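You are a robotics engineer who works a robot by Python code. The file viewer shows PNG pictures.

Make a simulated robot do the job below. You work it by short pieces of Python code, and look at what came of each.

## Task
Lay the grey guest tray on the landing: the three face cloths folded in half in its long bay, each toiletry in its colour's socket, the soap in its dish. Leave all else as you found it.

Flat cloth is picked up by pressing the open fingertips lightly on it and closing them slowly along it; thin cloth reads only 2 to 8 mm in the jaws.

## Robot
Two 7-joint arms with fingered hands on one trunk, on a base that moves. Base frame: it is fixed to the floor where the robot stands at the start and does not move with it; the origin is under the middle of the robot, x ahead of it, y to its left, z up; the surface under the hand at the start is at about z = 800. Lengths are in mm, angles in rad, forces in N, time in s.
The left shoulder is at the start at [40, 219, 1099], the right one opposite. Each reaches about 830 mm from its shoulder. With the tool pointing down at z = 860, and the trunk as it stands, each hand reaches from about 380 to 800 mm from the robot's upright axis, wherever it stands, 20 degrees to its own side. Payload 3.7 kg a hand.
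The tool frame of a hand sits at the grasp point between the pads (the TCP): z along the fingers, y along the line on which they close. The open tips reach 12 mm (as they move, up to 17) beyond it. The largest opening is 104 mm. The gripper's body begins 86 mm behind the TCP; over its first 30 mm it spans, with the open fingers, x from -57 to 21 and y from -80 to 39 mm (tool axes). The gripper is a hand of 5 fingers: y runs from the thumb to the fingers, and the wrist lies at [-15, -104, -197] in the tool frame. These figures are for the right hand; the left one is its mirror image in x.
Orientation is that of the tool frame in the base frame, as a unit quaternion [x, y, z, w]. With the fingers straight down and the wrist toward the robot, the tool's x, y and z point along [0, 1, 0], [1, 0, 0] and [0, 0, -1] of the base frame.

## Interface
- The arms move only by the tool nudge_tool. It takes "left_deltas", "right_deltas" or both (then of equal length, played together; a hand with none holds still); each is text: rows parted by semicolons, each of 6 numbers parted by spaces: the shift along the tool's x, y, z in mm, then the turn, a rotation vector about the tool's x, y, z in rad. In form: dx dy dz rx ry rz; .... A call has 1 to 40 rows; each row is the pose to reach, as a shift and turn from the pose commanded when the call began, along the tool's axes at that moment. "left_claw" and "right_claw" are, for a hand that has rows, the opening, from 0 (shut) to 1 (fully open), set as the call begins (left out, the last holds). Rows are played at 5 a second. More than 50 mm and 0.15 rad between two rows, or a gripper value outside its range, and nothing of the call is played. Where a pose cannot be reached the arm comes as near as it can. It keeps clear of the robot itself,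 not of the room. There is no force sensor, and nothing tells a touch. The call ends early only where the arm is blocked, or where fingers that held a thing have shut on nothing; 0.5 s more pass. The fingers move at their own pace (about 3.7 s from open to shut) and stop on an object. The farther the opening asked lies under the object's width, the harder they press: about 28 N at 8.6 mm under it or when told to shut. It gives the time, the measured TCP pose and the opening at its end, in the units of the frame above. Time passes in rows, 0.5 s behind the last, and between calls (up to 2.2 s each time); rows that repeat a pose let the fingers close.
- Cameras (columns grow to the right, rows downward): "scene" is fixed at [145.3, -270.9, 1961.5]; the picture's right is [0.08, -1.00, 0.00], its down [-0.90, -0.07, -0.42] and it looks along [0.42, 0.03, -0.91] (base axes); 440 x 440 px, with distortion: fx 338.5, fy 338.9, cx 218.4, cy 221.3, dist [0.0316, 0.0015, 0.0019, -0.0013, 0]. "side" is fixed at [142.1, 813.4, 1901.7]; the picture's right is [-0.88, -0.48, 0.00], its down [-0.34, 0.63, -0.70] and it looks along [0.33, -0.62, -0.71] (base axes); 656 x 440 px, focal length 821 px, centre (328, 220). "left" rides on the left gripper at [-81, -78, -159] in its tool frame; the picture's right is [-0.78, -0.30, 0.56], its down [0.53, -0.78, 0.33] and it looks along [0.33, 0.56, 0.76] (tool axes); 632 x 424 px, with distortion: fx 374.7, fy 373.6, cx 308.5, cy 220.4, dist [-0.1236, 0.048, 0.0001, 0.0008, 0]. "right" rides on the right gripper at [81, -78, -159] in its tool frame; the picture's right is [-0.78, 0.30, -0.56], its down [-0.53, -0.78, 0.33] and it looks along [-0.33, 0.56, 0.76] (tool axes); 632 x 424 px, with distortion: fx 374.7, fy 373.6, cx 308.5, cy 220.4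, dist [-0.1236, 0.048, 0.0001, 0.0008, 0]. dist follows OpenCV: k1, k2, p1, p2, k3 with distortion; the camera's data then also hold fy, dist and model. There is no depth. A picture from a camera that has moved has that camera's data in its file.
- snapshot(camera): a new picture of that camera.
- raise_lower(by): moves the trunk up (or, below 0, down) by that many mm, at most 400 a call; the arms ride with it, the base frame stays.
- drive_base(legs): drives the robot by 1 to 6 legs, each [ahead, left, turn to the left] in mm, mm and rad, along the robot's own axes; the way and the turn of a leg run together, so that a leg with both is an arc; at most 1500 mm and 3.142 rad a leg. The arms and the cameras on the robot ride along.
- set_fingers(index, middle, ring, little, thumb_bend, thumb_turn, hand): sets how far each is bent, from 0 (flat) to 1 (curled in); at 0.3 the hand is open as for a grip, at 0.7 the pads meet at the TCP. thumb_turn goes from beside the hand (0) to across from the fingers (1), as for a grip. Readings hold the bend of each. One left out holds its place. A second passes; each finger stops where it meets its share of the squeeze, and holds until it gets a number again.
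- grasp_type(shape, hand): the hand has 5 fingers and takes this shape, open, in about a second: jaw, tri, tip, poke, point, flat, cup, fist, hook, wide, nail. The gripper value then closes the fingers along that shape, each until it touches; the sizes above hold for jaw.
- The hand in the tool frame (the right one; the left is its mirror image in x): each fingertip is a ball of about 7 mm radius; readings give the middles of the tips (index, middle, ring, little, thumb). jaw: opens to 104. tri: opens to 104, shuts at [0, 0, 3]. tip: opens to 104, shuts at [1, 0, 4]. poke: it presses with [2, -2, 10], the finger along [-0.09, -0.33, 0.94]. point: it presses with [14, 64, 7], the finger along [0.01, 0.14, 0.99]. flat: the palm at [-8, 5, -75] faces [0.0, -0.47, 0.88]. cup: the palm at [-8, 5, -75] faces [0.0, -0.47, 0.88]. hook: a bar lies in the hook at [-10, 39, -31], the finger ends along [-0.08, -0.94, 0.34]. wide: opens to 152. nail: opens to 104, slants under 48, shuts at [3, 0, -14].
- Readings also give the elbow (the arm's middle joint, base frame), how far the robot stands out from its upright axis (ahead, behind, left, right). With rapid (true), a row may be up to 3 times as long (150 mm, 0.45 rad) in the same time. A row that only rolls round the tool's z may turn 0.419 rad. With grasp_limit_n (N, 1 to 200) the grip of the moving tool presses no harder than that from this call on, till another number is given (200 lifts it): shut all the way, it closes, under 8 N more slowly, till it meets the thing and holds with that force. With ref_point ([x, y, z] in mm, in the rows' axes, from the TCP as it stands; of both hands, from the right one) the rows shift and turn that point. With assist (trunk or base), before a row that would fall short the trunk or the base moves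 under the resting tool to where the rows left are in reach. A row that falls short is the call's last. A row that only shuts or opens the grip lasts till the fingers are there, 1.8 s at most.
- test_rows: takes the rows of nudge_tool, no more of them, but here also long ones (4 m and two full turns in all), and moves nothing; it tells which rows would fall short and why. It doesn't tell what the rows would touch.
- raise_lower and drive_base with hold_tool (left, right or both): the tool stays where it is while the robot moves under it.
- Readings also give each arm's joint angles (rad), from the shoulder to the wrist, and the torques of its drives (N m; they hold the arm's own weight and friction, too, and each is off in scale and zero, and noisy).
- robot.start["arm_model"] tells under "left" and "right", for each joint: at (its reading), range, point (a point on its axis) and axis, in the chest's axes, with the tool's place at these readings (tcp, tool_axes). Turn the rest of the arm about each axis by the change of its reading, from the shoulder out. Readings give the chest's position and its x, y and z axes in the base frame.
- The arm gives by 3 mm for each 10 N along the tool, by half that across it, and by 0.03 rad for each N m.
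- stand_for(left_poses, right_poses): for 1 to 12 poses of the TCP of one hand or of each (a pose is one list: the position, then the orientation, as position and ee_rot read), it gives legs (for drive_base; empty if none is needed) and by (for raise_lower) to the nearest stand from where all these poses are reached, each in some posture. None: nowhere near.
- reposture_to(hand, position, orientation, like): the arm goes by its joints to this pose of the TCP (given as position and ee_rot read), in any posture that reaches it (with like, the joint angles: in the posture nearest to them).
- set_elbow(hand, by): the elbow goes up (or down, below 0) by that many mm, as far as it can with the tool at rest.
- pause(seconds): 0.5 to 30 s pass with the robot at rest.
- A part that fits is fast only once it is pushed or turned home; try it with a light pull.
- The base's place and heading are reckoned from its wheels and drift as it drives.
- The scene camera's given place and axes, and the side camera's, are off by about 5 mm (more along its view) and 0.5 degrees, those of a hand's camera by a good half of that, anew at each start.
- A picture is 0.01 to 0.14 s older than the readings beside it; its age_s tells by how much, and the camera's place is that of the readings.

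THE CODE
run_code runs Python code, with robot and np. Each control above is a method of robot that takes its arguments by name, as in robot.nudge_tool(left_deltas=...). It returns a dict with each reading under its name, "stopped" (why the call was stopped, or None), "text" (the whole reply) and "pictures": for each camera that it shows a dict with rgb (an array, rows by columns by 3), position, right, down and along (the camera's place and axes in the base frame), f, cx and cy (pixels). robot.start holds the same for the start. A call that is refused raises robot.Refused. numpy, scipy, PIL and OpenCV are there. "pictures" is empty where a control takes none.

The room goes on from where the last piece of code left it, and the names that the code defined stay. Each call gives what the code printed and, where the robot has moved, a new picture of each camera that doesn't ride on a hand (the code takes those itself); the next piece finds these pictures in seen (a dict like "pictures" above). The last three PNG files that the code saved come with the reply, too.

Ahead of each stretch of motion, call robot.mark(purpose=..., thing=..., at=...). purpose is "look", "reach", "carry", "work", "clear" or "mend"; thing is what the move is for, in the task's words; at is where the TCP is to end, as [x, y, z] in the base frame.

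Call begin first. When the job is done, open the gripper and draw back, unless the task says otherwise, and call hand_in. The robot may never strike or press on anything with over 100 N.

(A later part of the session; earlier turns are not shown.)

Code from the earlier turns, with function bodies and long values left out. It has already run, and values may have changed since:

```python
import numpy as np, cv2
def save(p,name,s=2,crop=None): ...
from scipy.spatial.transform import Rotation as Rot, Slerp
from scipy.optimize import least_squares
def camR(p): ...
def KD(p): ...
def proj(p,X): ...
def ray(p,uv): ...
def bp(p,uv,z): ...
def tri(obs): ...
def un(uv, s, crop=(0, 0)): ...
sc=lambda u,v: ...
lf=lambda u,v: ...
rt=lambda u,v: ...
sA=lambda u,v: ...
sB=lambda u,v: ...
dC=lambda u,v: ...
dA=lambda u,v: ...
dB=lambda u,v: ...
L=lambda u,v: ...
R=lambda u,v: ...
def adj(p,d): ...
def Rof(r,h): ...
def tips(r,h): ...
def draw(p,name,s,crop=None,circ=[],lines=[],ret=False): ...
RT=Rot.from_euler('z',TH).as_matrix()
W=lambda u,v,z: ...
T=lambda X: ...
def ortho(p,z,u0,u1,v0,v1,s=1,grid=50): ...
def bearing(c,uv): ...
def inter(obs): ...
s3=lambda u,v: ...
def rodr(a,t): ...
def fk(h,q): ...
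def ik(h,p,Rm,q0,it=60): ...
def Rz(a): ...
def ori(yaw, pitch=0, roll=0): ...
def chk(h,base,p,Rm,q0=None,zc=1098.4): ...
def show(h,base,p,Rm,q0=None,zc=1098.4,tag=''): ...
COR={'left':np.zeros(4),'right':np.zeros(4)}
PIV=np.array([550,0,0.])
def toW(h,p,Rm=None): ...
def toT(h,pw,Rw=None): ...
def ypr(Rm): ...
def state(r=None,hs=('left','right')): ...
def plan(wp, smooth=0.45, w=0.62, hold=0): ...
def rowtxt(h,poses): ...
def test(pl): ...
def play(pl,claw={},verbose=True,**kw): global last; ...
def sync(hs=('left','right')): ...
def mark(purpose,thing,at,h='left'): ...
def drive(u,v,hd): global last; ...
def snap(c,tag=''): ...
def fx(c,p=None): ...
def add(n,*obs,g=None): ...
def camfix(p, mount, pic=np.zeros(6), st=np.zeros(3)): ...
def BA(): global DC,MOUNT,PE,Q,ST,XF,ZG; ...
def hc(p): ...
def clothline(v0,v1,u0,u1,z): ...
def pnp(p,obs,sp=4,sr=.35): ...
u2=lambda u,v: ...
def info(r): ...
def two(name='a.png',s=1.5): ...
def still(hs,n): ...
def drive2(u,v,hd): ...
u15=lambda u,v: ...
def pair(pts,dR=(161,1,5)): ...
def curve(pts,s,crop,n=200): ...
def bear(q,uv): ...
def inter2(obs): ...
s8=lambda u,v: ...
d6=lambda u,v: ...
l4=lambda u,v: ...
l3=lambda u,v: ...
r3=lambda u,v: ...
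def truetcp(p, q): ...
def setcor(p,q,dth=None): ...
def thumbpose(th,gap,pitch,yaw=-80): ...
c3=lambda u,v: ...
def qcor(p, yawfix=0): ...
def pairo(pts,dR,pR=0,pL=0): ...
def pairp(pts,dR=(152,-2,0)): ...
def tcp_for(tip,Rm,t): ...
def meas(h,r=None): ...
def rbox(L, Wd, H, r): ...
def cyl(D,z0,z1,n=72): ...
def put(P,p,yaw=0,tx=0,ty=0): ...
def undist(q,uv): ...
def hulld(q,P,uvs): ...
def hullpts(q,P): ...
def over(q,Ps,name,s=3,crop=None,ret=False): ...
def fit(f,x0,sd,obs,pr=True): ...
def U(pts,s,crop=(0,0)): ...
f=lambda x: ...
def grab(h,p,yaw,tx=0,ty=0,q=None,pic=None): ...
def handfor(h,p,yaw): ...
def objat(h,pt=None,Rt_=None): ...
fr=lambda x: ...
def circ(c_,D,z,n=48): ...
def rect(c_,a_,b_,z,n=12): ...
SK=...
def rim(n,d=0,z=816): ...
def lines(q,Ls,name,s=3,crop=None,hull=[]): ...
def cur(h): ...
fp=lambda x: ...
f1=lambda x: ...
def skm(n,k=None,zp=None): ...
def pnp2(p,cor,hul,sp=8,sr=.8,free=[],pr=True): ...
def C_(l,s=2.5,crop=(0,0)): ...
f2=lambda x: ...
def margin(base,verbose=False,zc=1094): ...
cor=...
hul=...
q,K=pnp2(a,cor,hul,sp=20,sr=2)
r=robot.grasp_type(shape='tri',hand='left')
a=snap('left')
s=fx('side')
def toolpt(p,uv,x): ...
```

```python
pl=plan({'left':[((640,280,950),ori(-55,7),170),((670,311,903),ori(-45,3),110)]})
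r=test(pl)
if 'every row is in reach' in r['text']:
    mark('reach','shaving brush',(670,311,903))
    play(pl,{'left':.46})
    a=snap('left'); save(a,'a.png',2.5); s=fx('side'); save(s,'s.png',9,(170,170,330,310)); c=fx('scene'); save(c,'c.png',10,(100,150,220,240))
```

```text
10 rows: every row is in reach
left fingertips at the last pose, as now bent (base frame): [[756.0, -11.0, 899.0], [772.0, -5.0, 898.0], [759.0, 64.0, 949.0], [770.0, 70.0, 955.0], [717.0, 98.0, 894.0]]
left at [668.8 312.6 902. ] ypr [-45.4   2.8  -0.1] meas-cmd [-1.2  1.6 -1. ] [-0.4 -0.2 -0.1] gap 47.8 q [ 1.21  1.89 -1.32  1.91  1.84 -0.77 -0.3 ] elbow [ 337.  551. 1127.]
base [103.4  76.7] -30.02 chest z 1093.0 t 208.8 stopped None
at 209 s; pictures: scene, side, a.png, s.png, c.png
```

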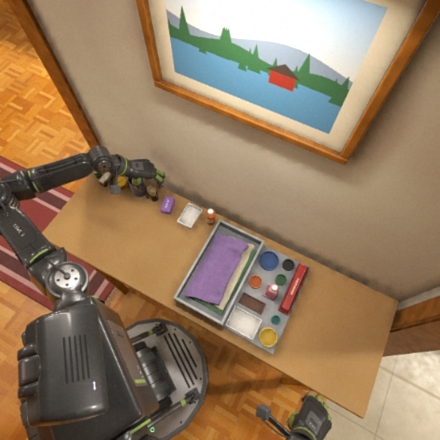

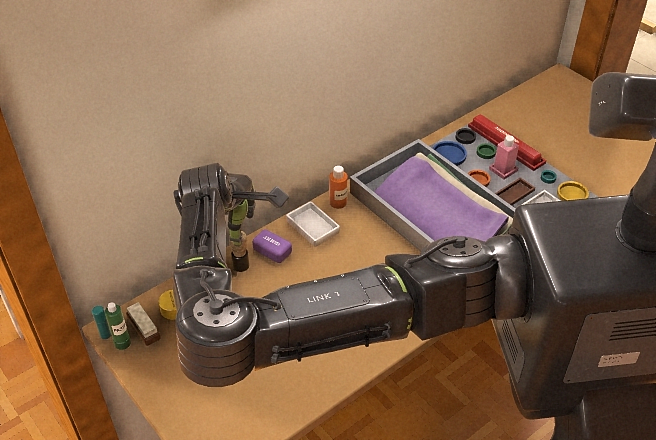

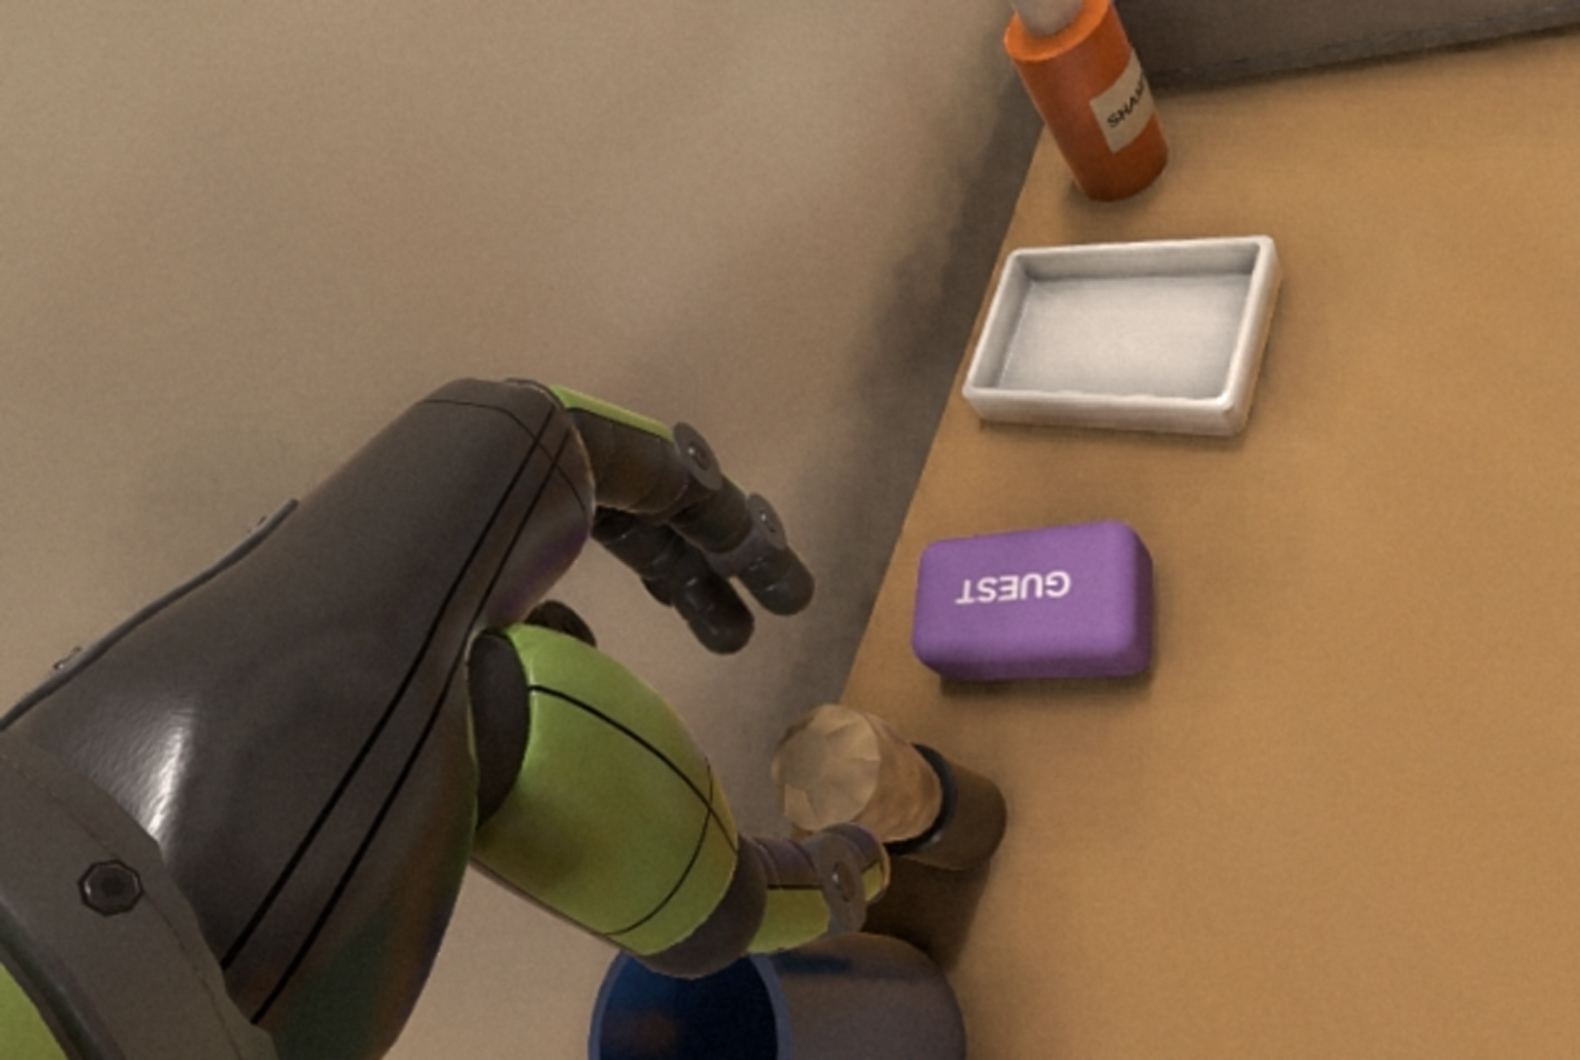

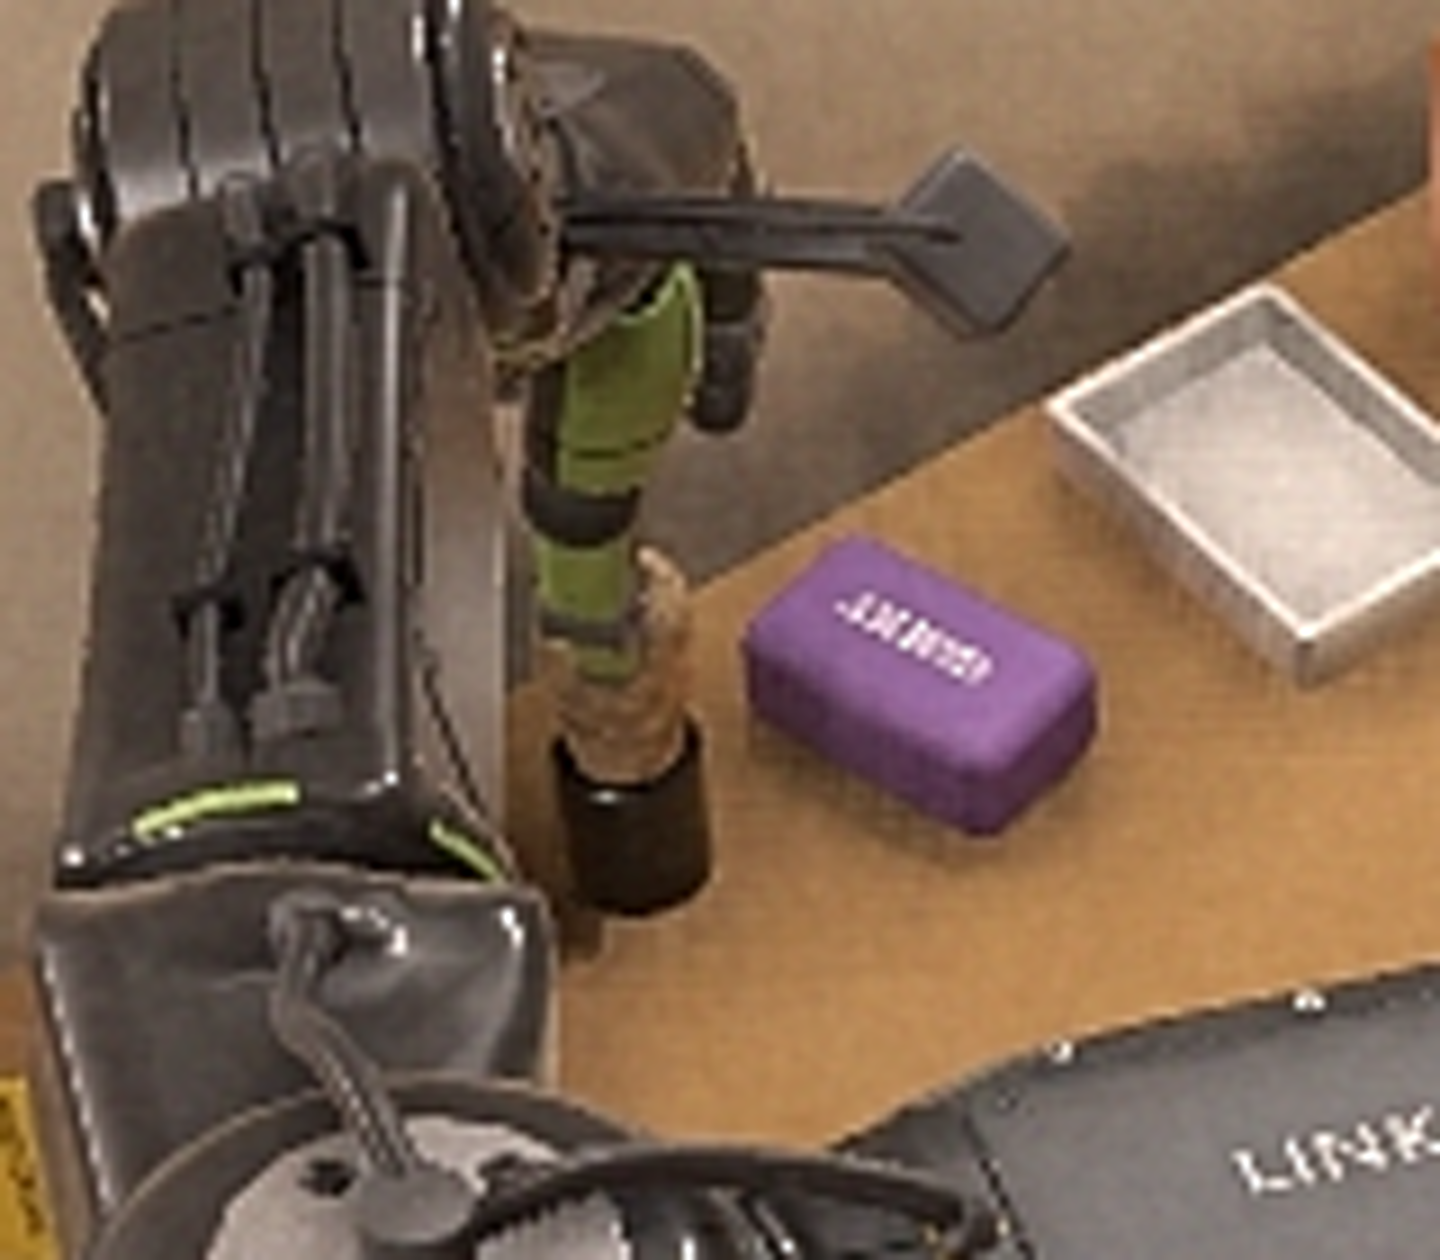

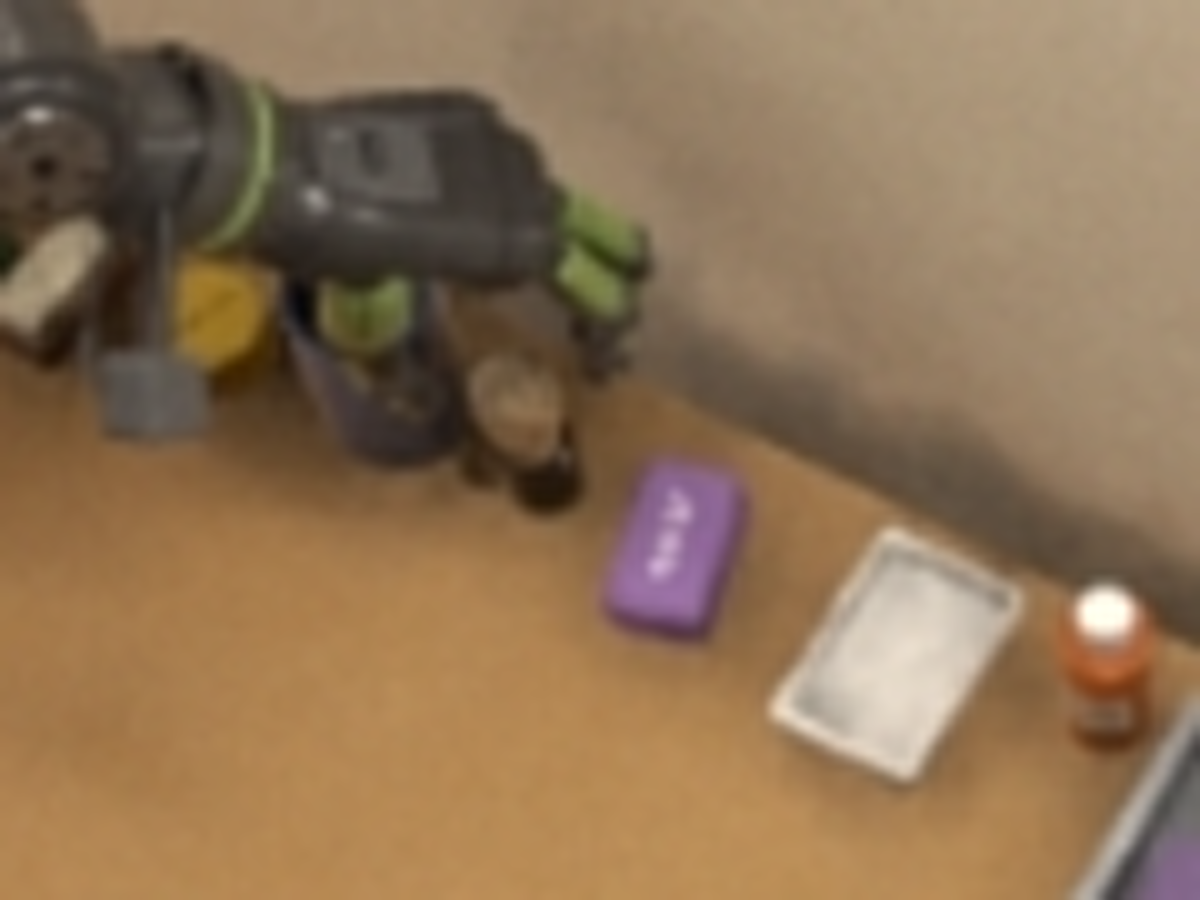

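```python
q=qcor(a); cs=(170,170,330,310)
def jfit(f,x0,sd,p,obs,sp=2,sr=.3,pr=True):
    x0=np.array(x0,float); n=len(x0); q0=qcor(p)
    def cam(y):
        q=dict(q0); A=Rot.from_rotvec(np.radians(y[3:])).as_matrix(); q['position']=q0['position']+y[:3]
        for k in ('right','down','along'): q[k]=A@q0[k]
        return q
    def res(x):
        M=f(x[:n]); q=cam(x[n:])
        return np.r_[(x[:n]-x0)/sd,x[n:]/[sp,sp,sp,sr,sr,sr],np.concatenate([hulld(q if qq is None else qq,M[k],uvs)/(.7 if qq is None else .5) for qq,k,uvs in obs])]
    s_=least_squares(res,np.r_[x0,np.zeros(6)],loss='soft_l1'); q=cam(s_.x[n:])
    pt,Rt_=truetcp(p,q); pm,Rm=meas(p['cam'],p['r'])
    if pr: print('fit',s_.x[:n].round(1),'\ntrue-meas',(pt-pm).round(1),(ypr(Rt_)-ypr(Rm)).round(1),'res',(s_.fun[n+6:]*.6).round(1))
    return s_.x[:n],q,pt-pm
def cone(D0,D1,z0,z1): return np.vstack([cyl(D0,z0,z0),cyl(D1,z1,z1)])
f=lambda x:[put(cyl(x[2],0,x[3]),(x[0],x[1],799)),put(cone(x[4],x[5],x[3],x[6]),(x[0],x[1],799)),put(rbox(x[10],x[11],x[12],x[13]),(x[7],x[8],799),x[9]),put(rbox(x[17],x[18],x[19],x[20]),(x[14],x[15],799),x[16])]
obs=[(None,0,U([(925,745),(970,768),(1000,790),(1007,820),(990,858),(960,871),(915,858)],2.5)),
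(s,0,U([(553,760),(565,850),(580,895),(635,917),(695,895),(714,860),(702,740)],9,cs)),
(None,1,U([(830,704),(790,728),(772,770),(785,815),(880,718)],2.5)),
(s,1,U([(645,545),(682,575),(695,640)],9,cs)),
(None,2,U([(935,542),(1020,531),(1115,520),(1138,535),(1153,575),(1152,650),(1135,675),(1040,679),(950,678),(914,640),(918,580)],2.5)),
(s,2,U([(850,534),(790,580),(745,630),(748,700),(860,772),(975,833),(1050,785),(1100,720),(1090,660),(980,595)],9,cs)),
(None,3,U([(1015,250),(1140,242),(1268,236),(1281,275),(1262,355),(1238,434),(1100,428),(982,418),(963,392),(988,320)],2.5)),
(s,3,U([(1262,282),(1150,340),(1044,402),(1052,450),(1180,575),(1305,690),(1400,640),(1380,382)],9,cs))]
x,q,off=jfit(f,[678,315,28,33,22,30,73, 669,251,12,68,42,27,5, 674,155.7,0,88,59,16,2],[5,5,3,5,3,4,5, 4,4,6,5,5,4,2, 3,3,4,4,4,4,1],a,obs)
over(q,f(x),'a.png',4,(290,70,540,370)); over(s,f(x),'s.png',9,cs)
```

```text
fit [676.8 316.3  29.4  34.4  23.9  32.5  73.7 670.5 251.5  15.2  66.2  40.3  27.4   7.1 672.7 156.5   0.9  87.6  59.2  18.1   1.9] 
true-meas [ 1.8 -1.2 -0.6] [-0.1  0.2 -0.1] res [ 0.3 -0.2 -0.1 -0.2  0.3  0.8 -0.1 -0.  -0.1 -0.2 -0.1 -0.2 -0.1 -0.1 -0.4  0.1  0.5 -0.5  0.9  0.4 -0.6  0.1 -0.1  0.   0.3 -0.   0.  -0.1  0.2  0.4 -0.3
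 -0.3  0.5 -0.1  0.3 -0.2 -0.1 -0.1 -0.3  0.1  0.2 -0.2 -0.2  0.1  0.3 -0.  -0.  -0.  -0.3  0.6  0.   0.1 -0.2 -0.3  0.3  0.4 -0.5 -0.2  0.1  0.3 -0.5]
at 209 s; pictures: a.png, s.png
```

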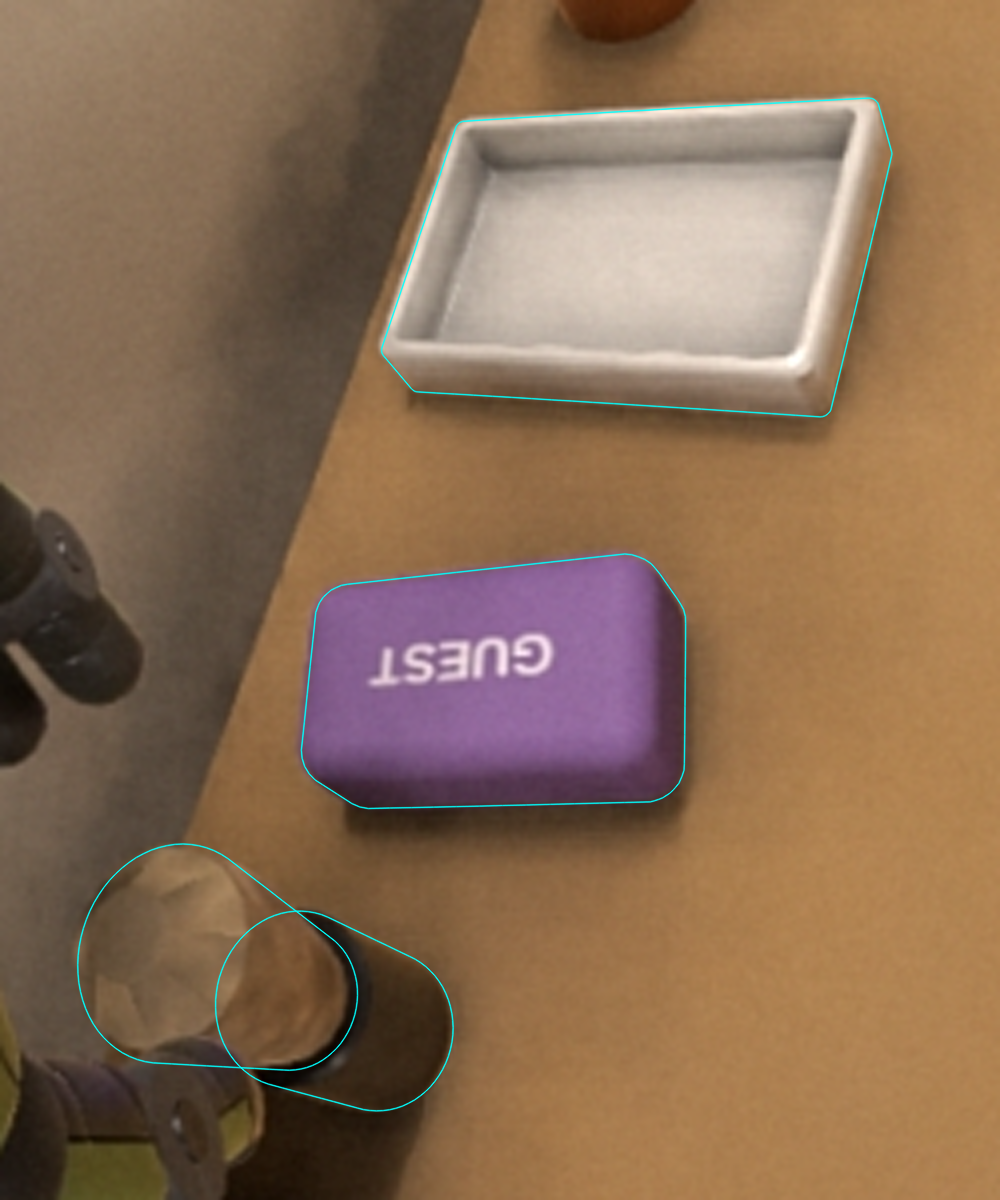

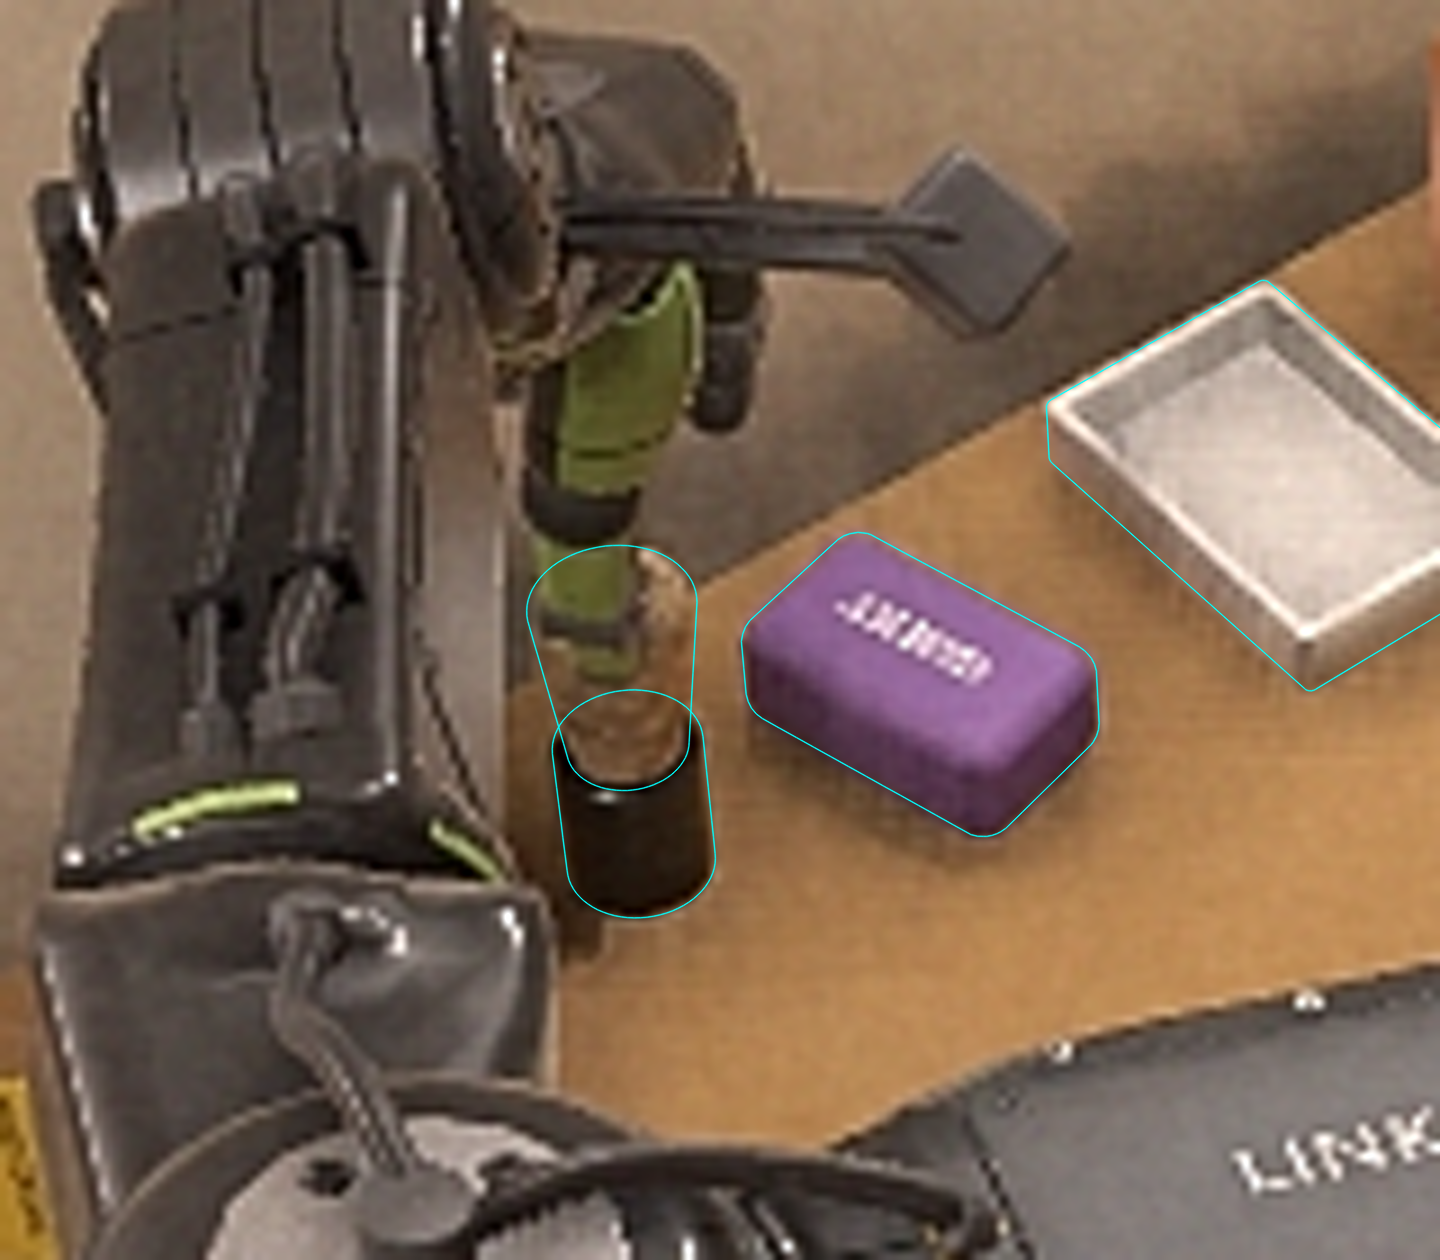

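```python
SOAP=x[7:14].copy(); DISH=x[14:21].copy()
def descend(h,tg,Rm,claw,thing,above=60,sp=75):
    p0,_=cur(h); tg=np.array(tg,float)
    pl=plan({h:[(np.r_[tg[:2],min(p0[2]-6,tg[2]+above)],Rm,60),(tg,Rm,sp)]},smooth=.3)
    mark('reach',thing,tg,h); return play(pl,{h:claw})
def close(h,N=8):
    r=play(still([h],1),{h:0},grasp_limit_n=N); print(r[h+'_fingertips']); return r
descend('left',(676.2,315.9,829.8),ori(-46.6,0),.42,'shaving brush',above=64)
a=snap('left'); save(a,'a.png',2.5); s=fx('side'); save(s,'s.png',9,cs)
```

```text
left at [675.3 317.3 829.6] ypr [-46.7  -0.   -0.1] meas-cmd [-0.9  1.4 -0.2] [-0.1 -0.  -0.1] gap 42.4 q [ 1.13  1.8  -1.45  1.82  1.83 -0.62 -0.39] elbow [ 363.  544. 1119.]
base [103.4  76.7] -30.02 chest z 1093.0 t 210.6 stopped None
at 211 s; pictures: scene, side, a.png, s.png
```

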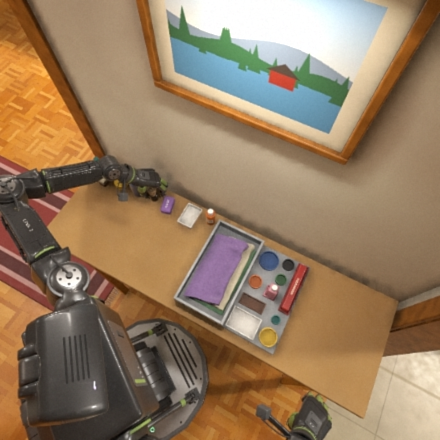

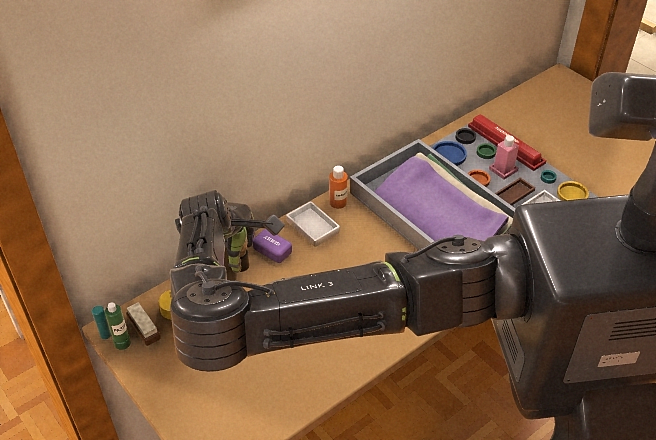

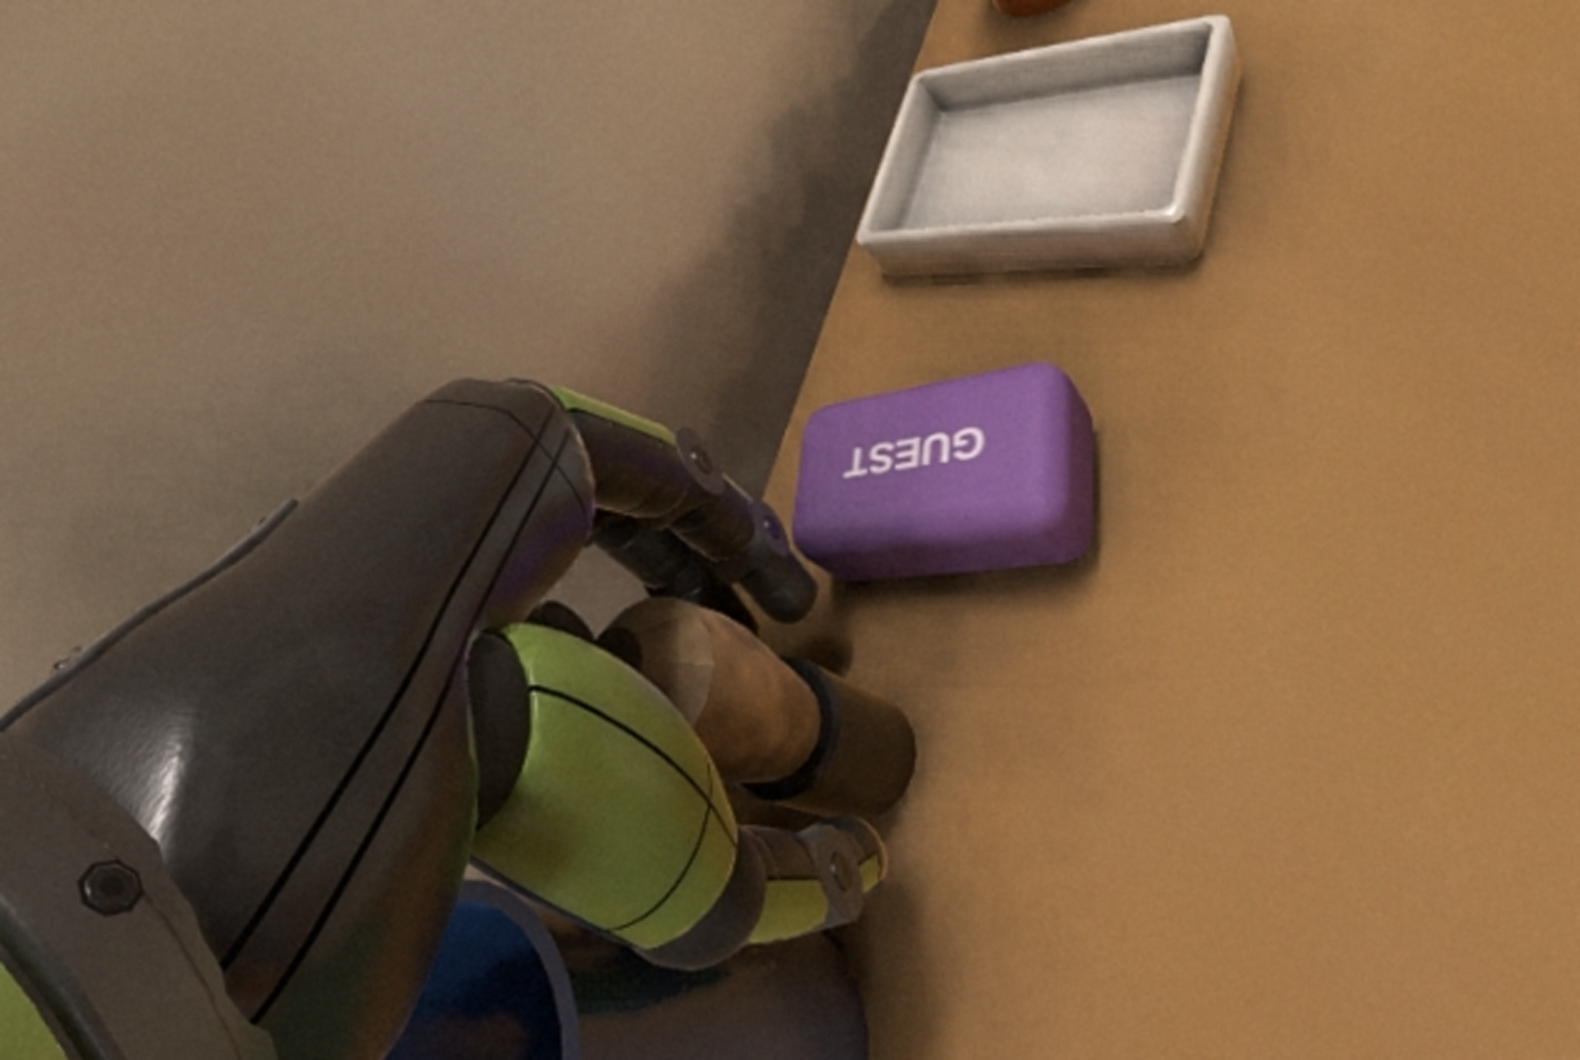

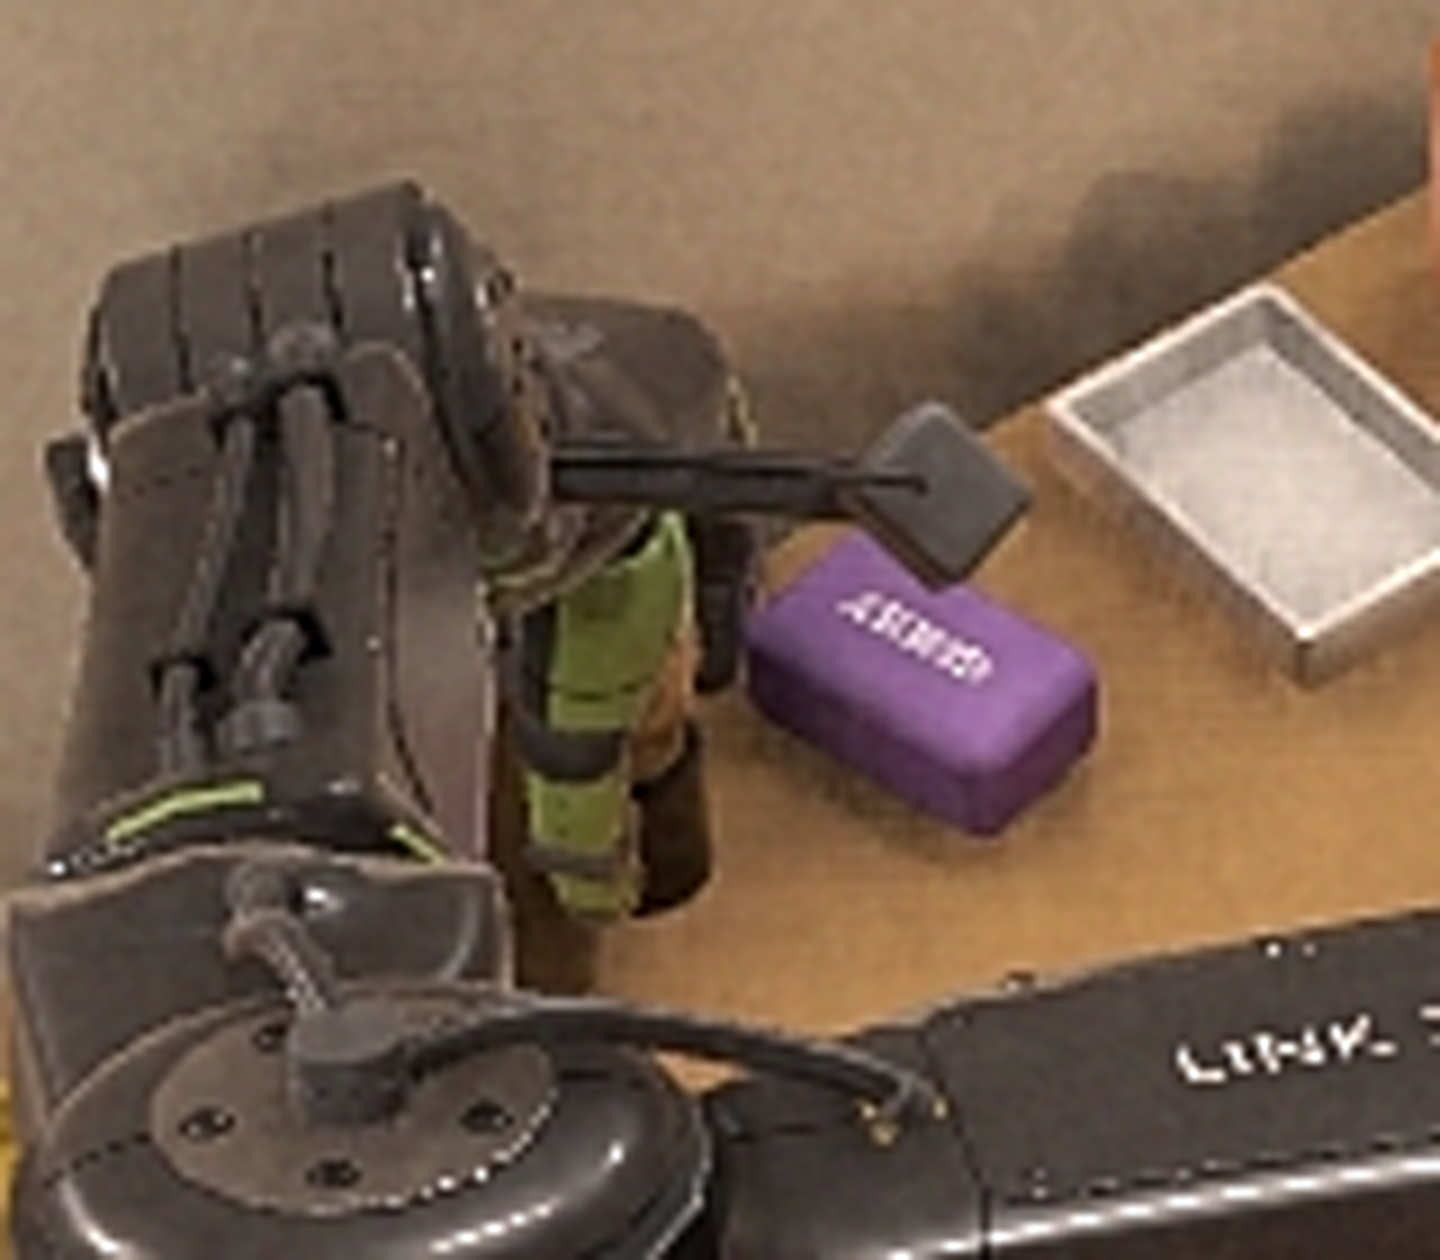

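```python
r=close('left',8)
a=snap('left'); save(a,'a.png',4,(200,180,460,400))
```

```text
left at [675.8 317.4 828.6] ypr [-46.7  -0.   -0.1] meas-cmd [-0.4  1.5 -1.2] [-0.1 -0.  -0.1] gap 23.1 q [ 1.13  1.8  -1.45  1.82  1.83 -0.62 -0.39] elbow [ 363.  543. 1118.]
base [103.4  76.7] -30.02 chest z 1093.0 t 212.3 stopped None
[[-8.5, 18.5, 4.2], [7.5, 18.1, 4.3], [25.4, -6.9, -61.3], [36.4, -6.8, -66.3], [-0.4, -19.7, 3.2]]
at 212 s; pictures: scene, side, a.png
```

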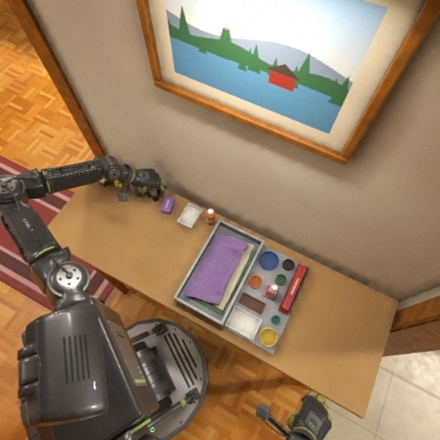

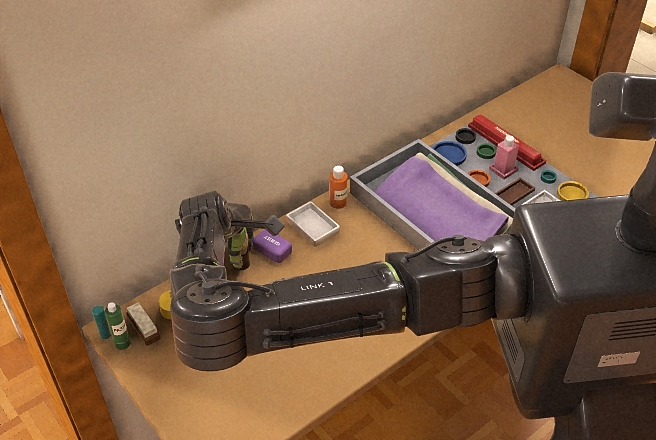

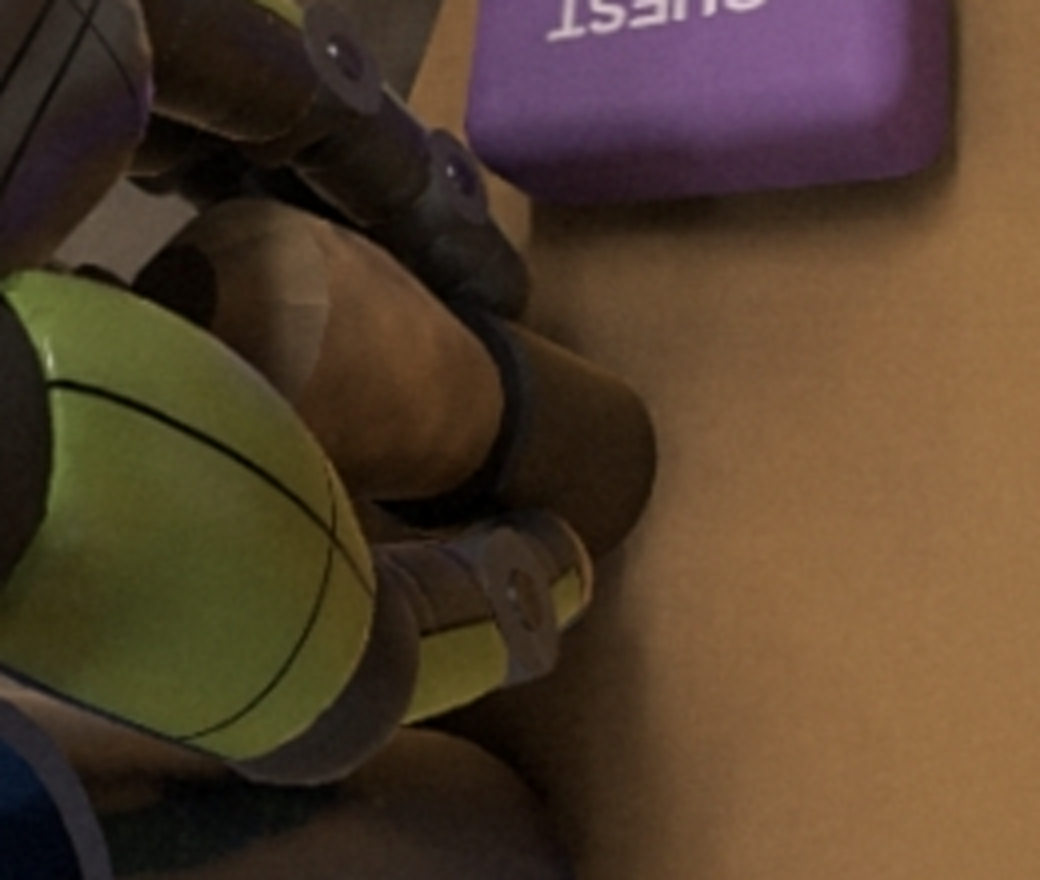

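```python
def carry(h,wps,thing,w=.7,claw={}):
    pl=plan({h:wps},w=w); r=robot.test_rows(**{h+'_deltas':rowtxt(h,pl[h][:40])})
    if 'every row is in reach' not in r['text']: print(r['text'][:500]); return None
    mark('carry',thing,wps[-1][0],h); return play(pl,claw)
p0,R0=cur('left'); Rh=ori(-32,0)
r=carry('left',[(p0+[-2,-2,50],None,100),((650,230,912),None,200),((645,-110,915),ori(-35,0),240),((668,-238,893),Rh,180),((670,-245,857),Rh,80)],'shaving brush')
a=snap('left'); save(a,'a.png',2.5); s=fx('side'); save(s,'s.png',10,(410,80,540,190))
```

```text
left at [ 667.5 -244.4  857.5] ypr [-32.3  -0.2  -0.2] meas-cmd [-2.5  0.6  0.5] [-0.3 -0.2 -0.2] gap 22.9 q [ 1.36  0.17 -1.33  1.09  0.79 -1.24  0.94] elbow [ 532.  123. 1034.]
base [103.4  76.7] -30.02 chest z 1093.9 t 217.5 stopped None
at 218 s; pictures: scene, side, a.png, s.png
```

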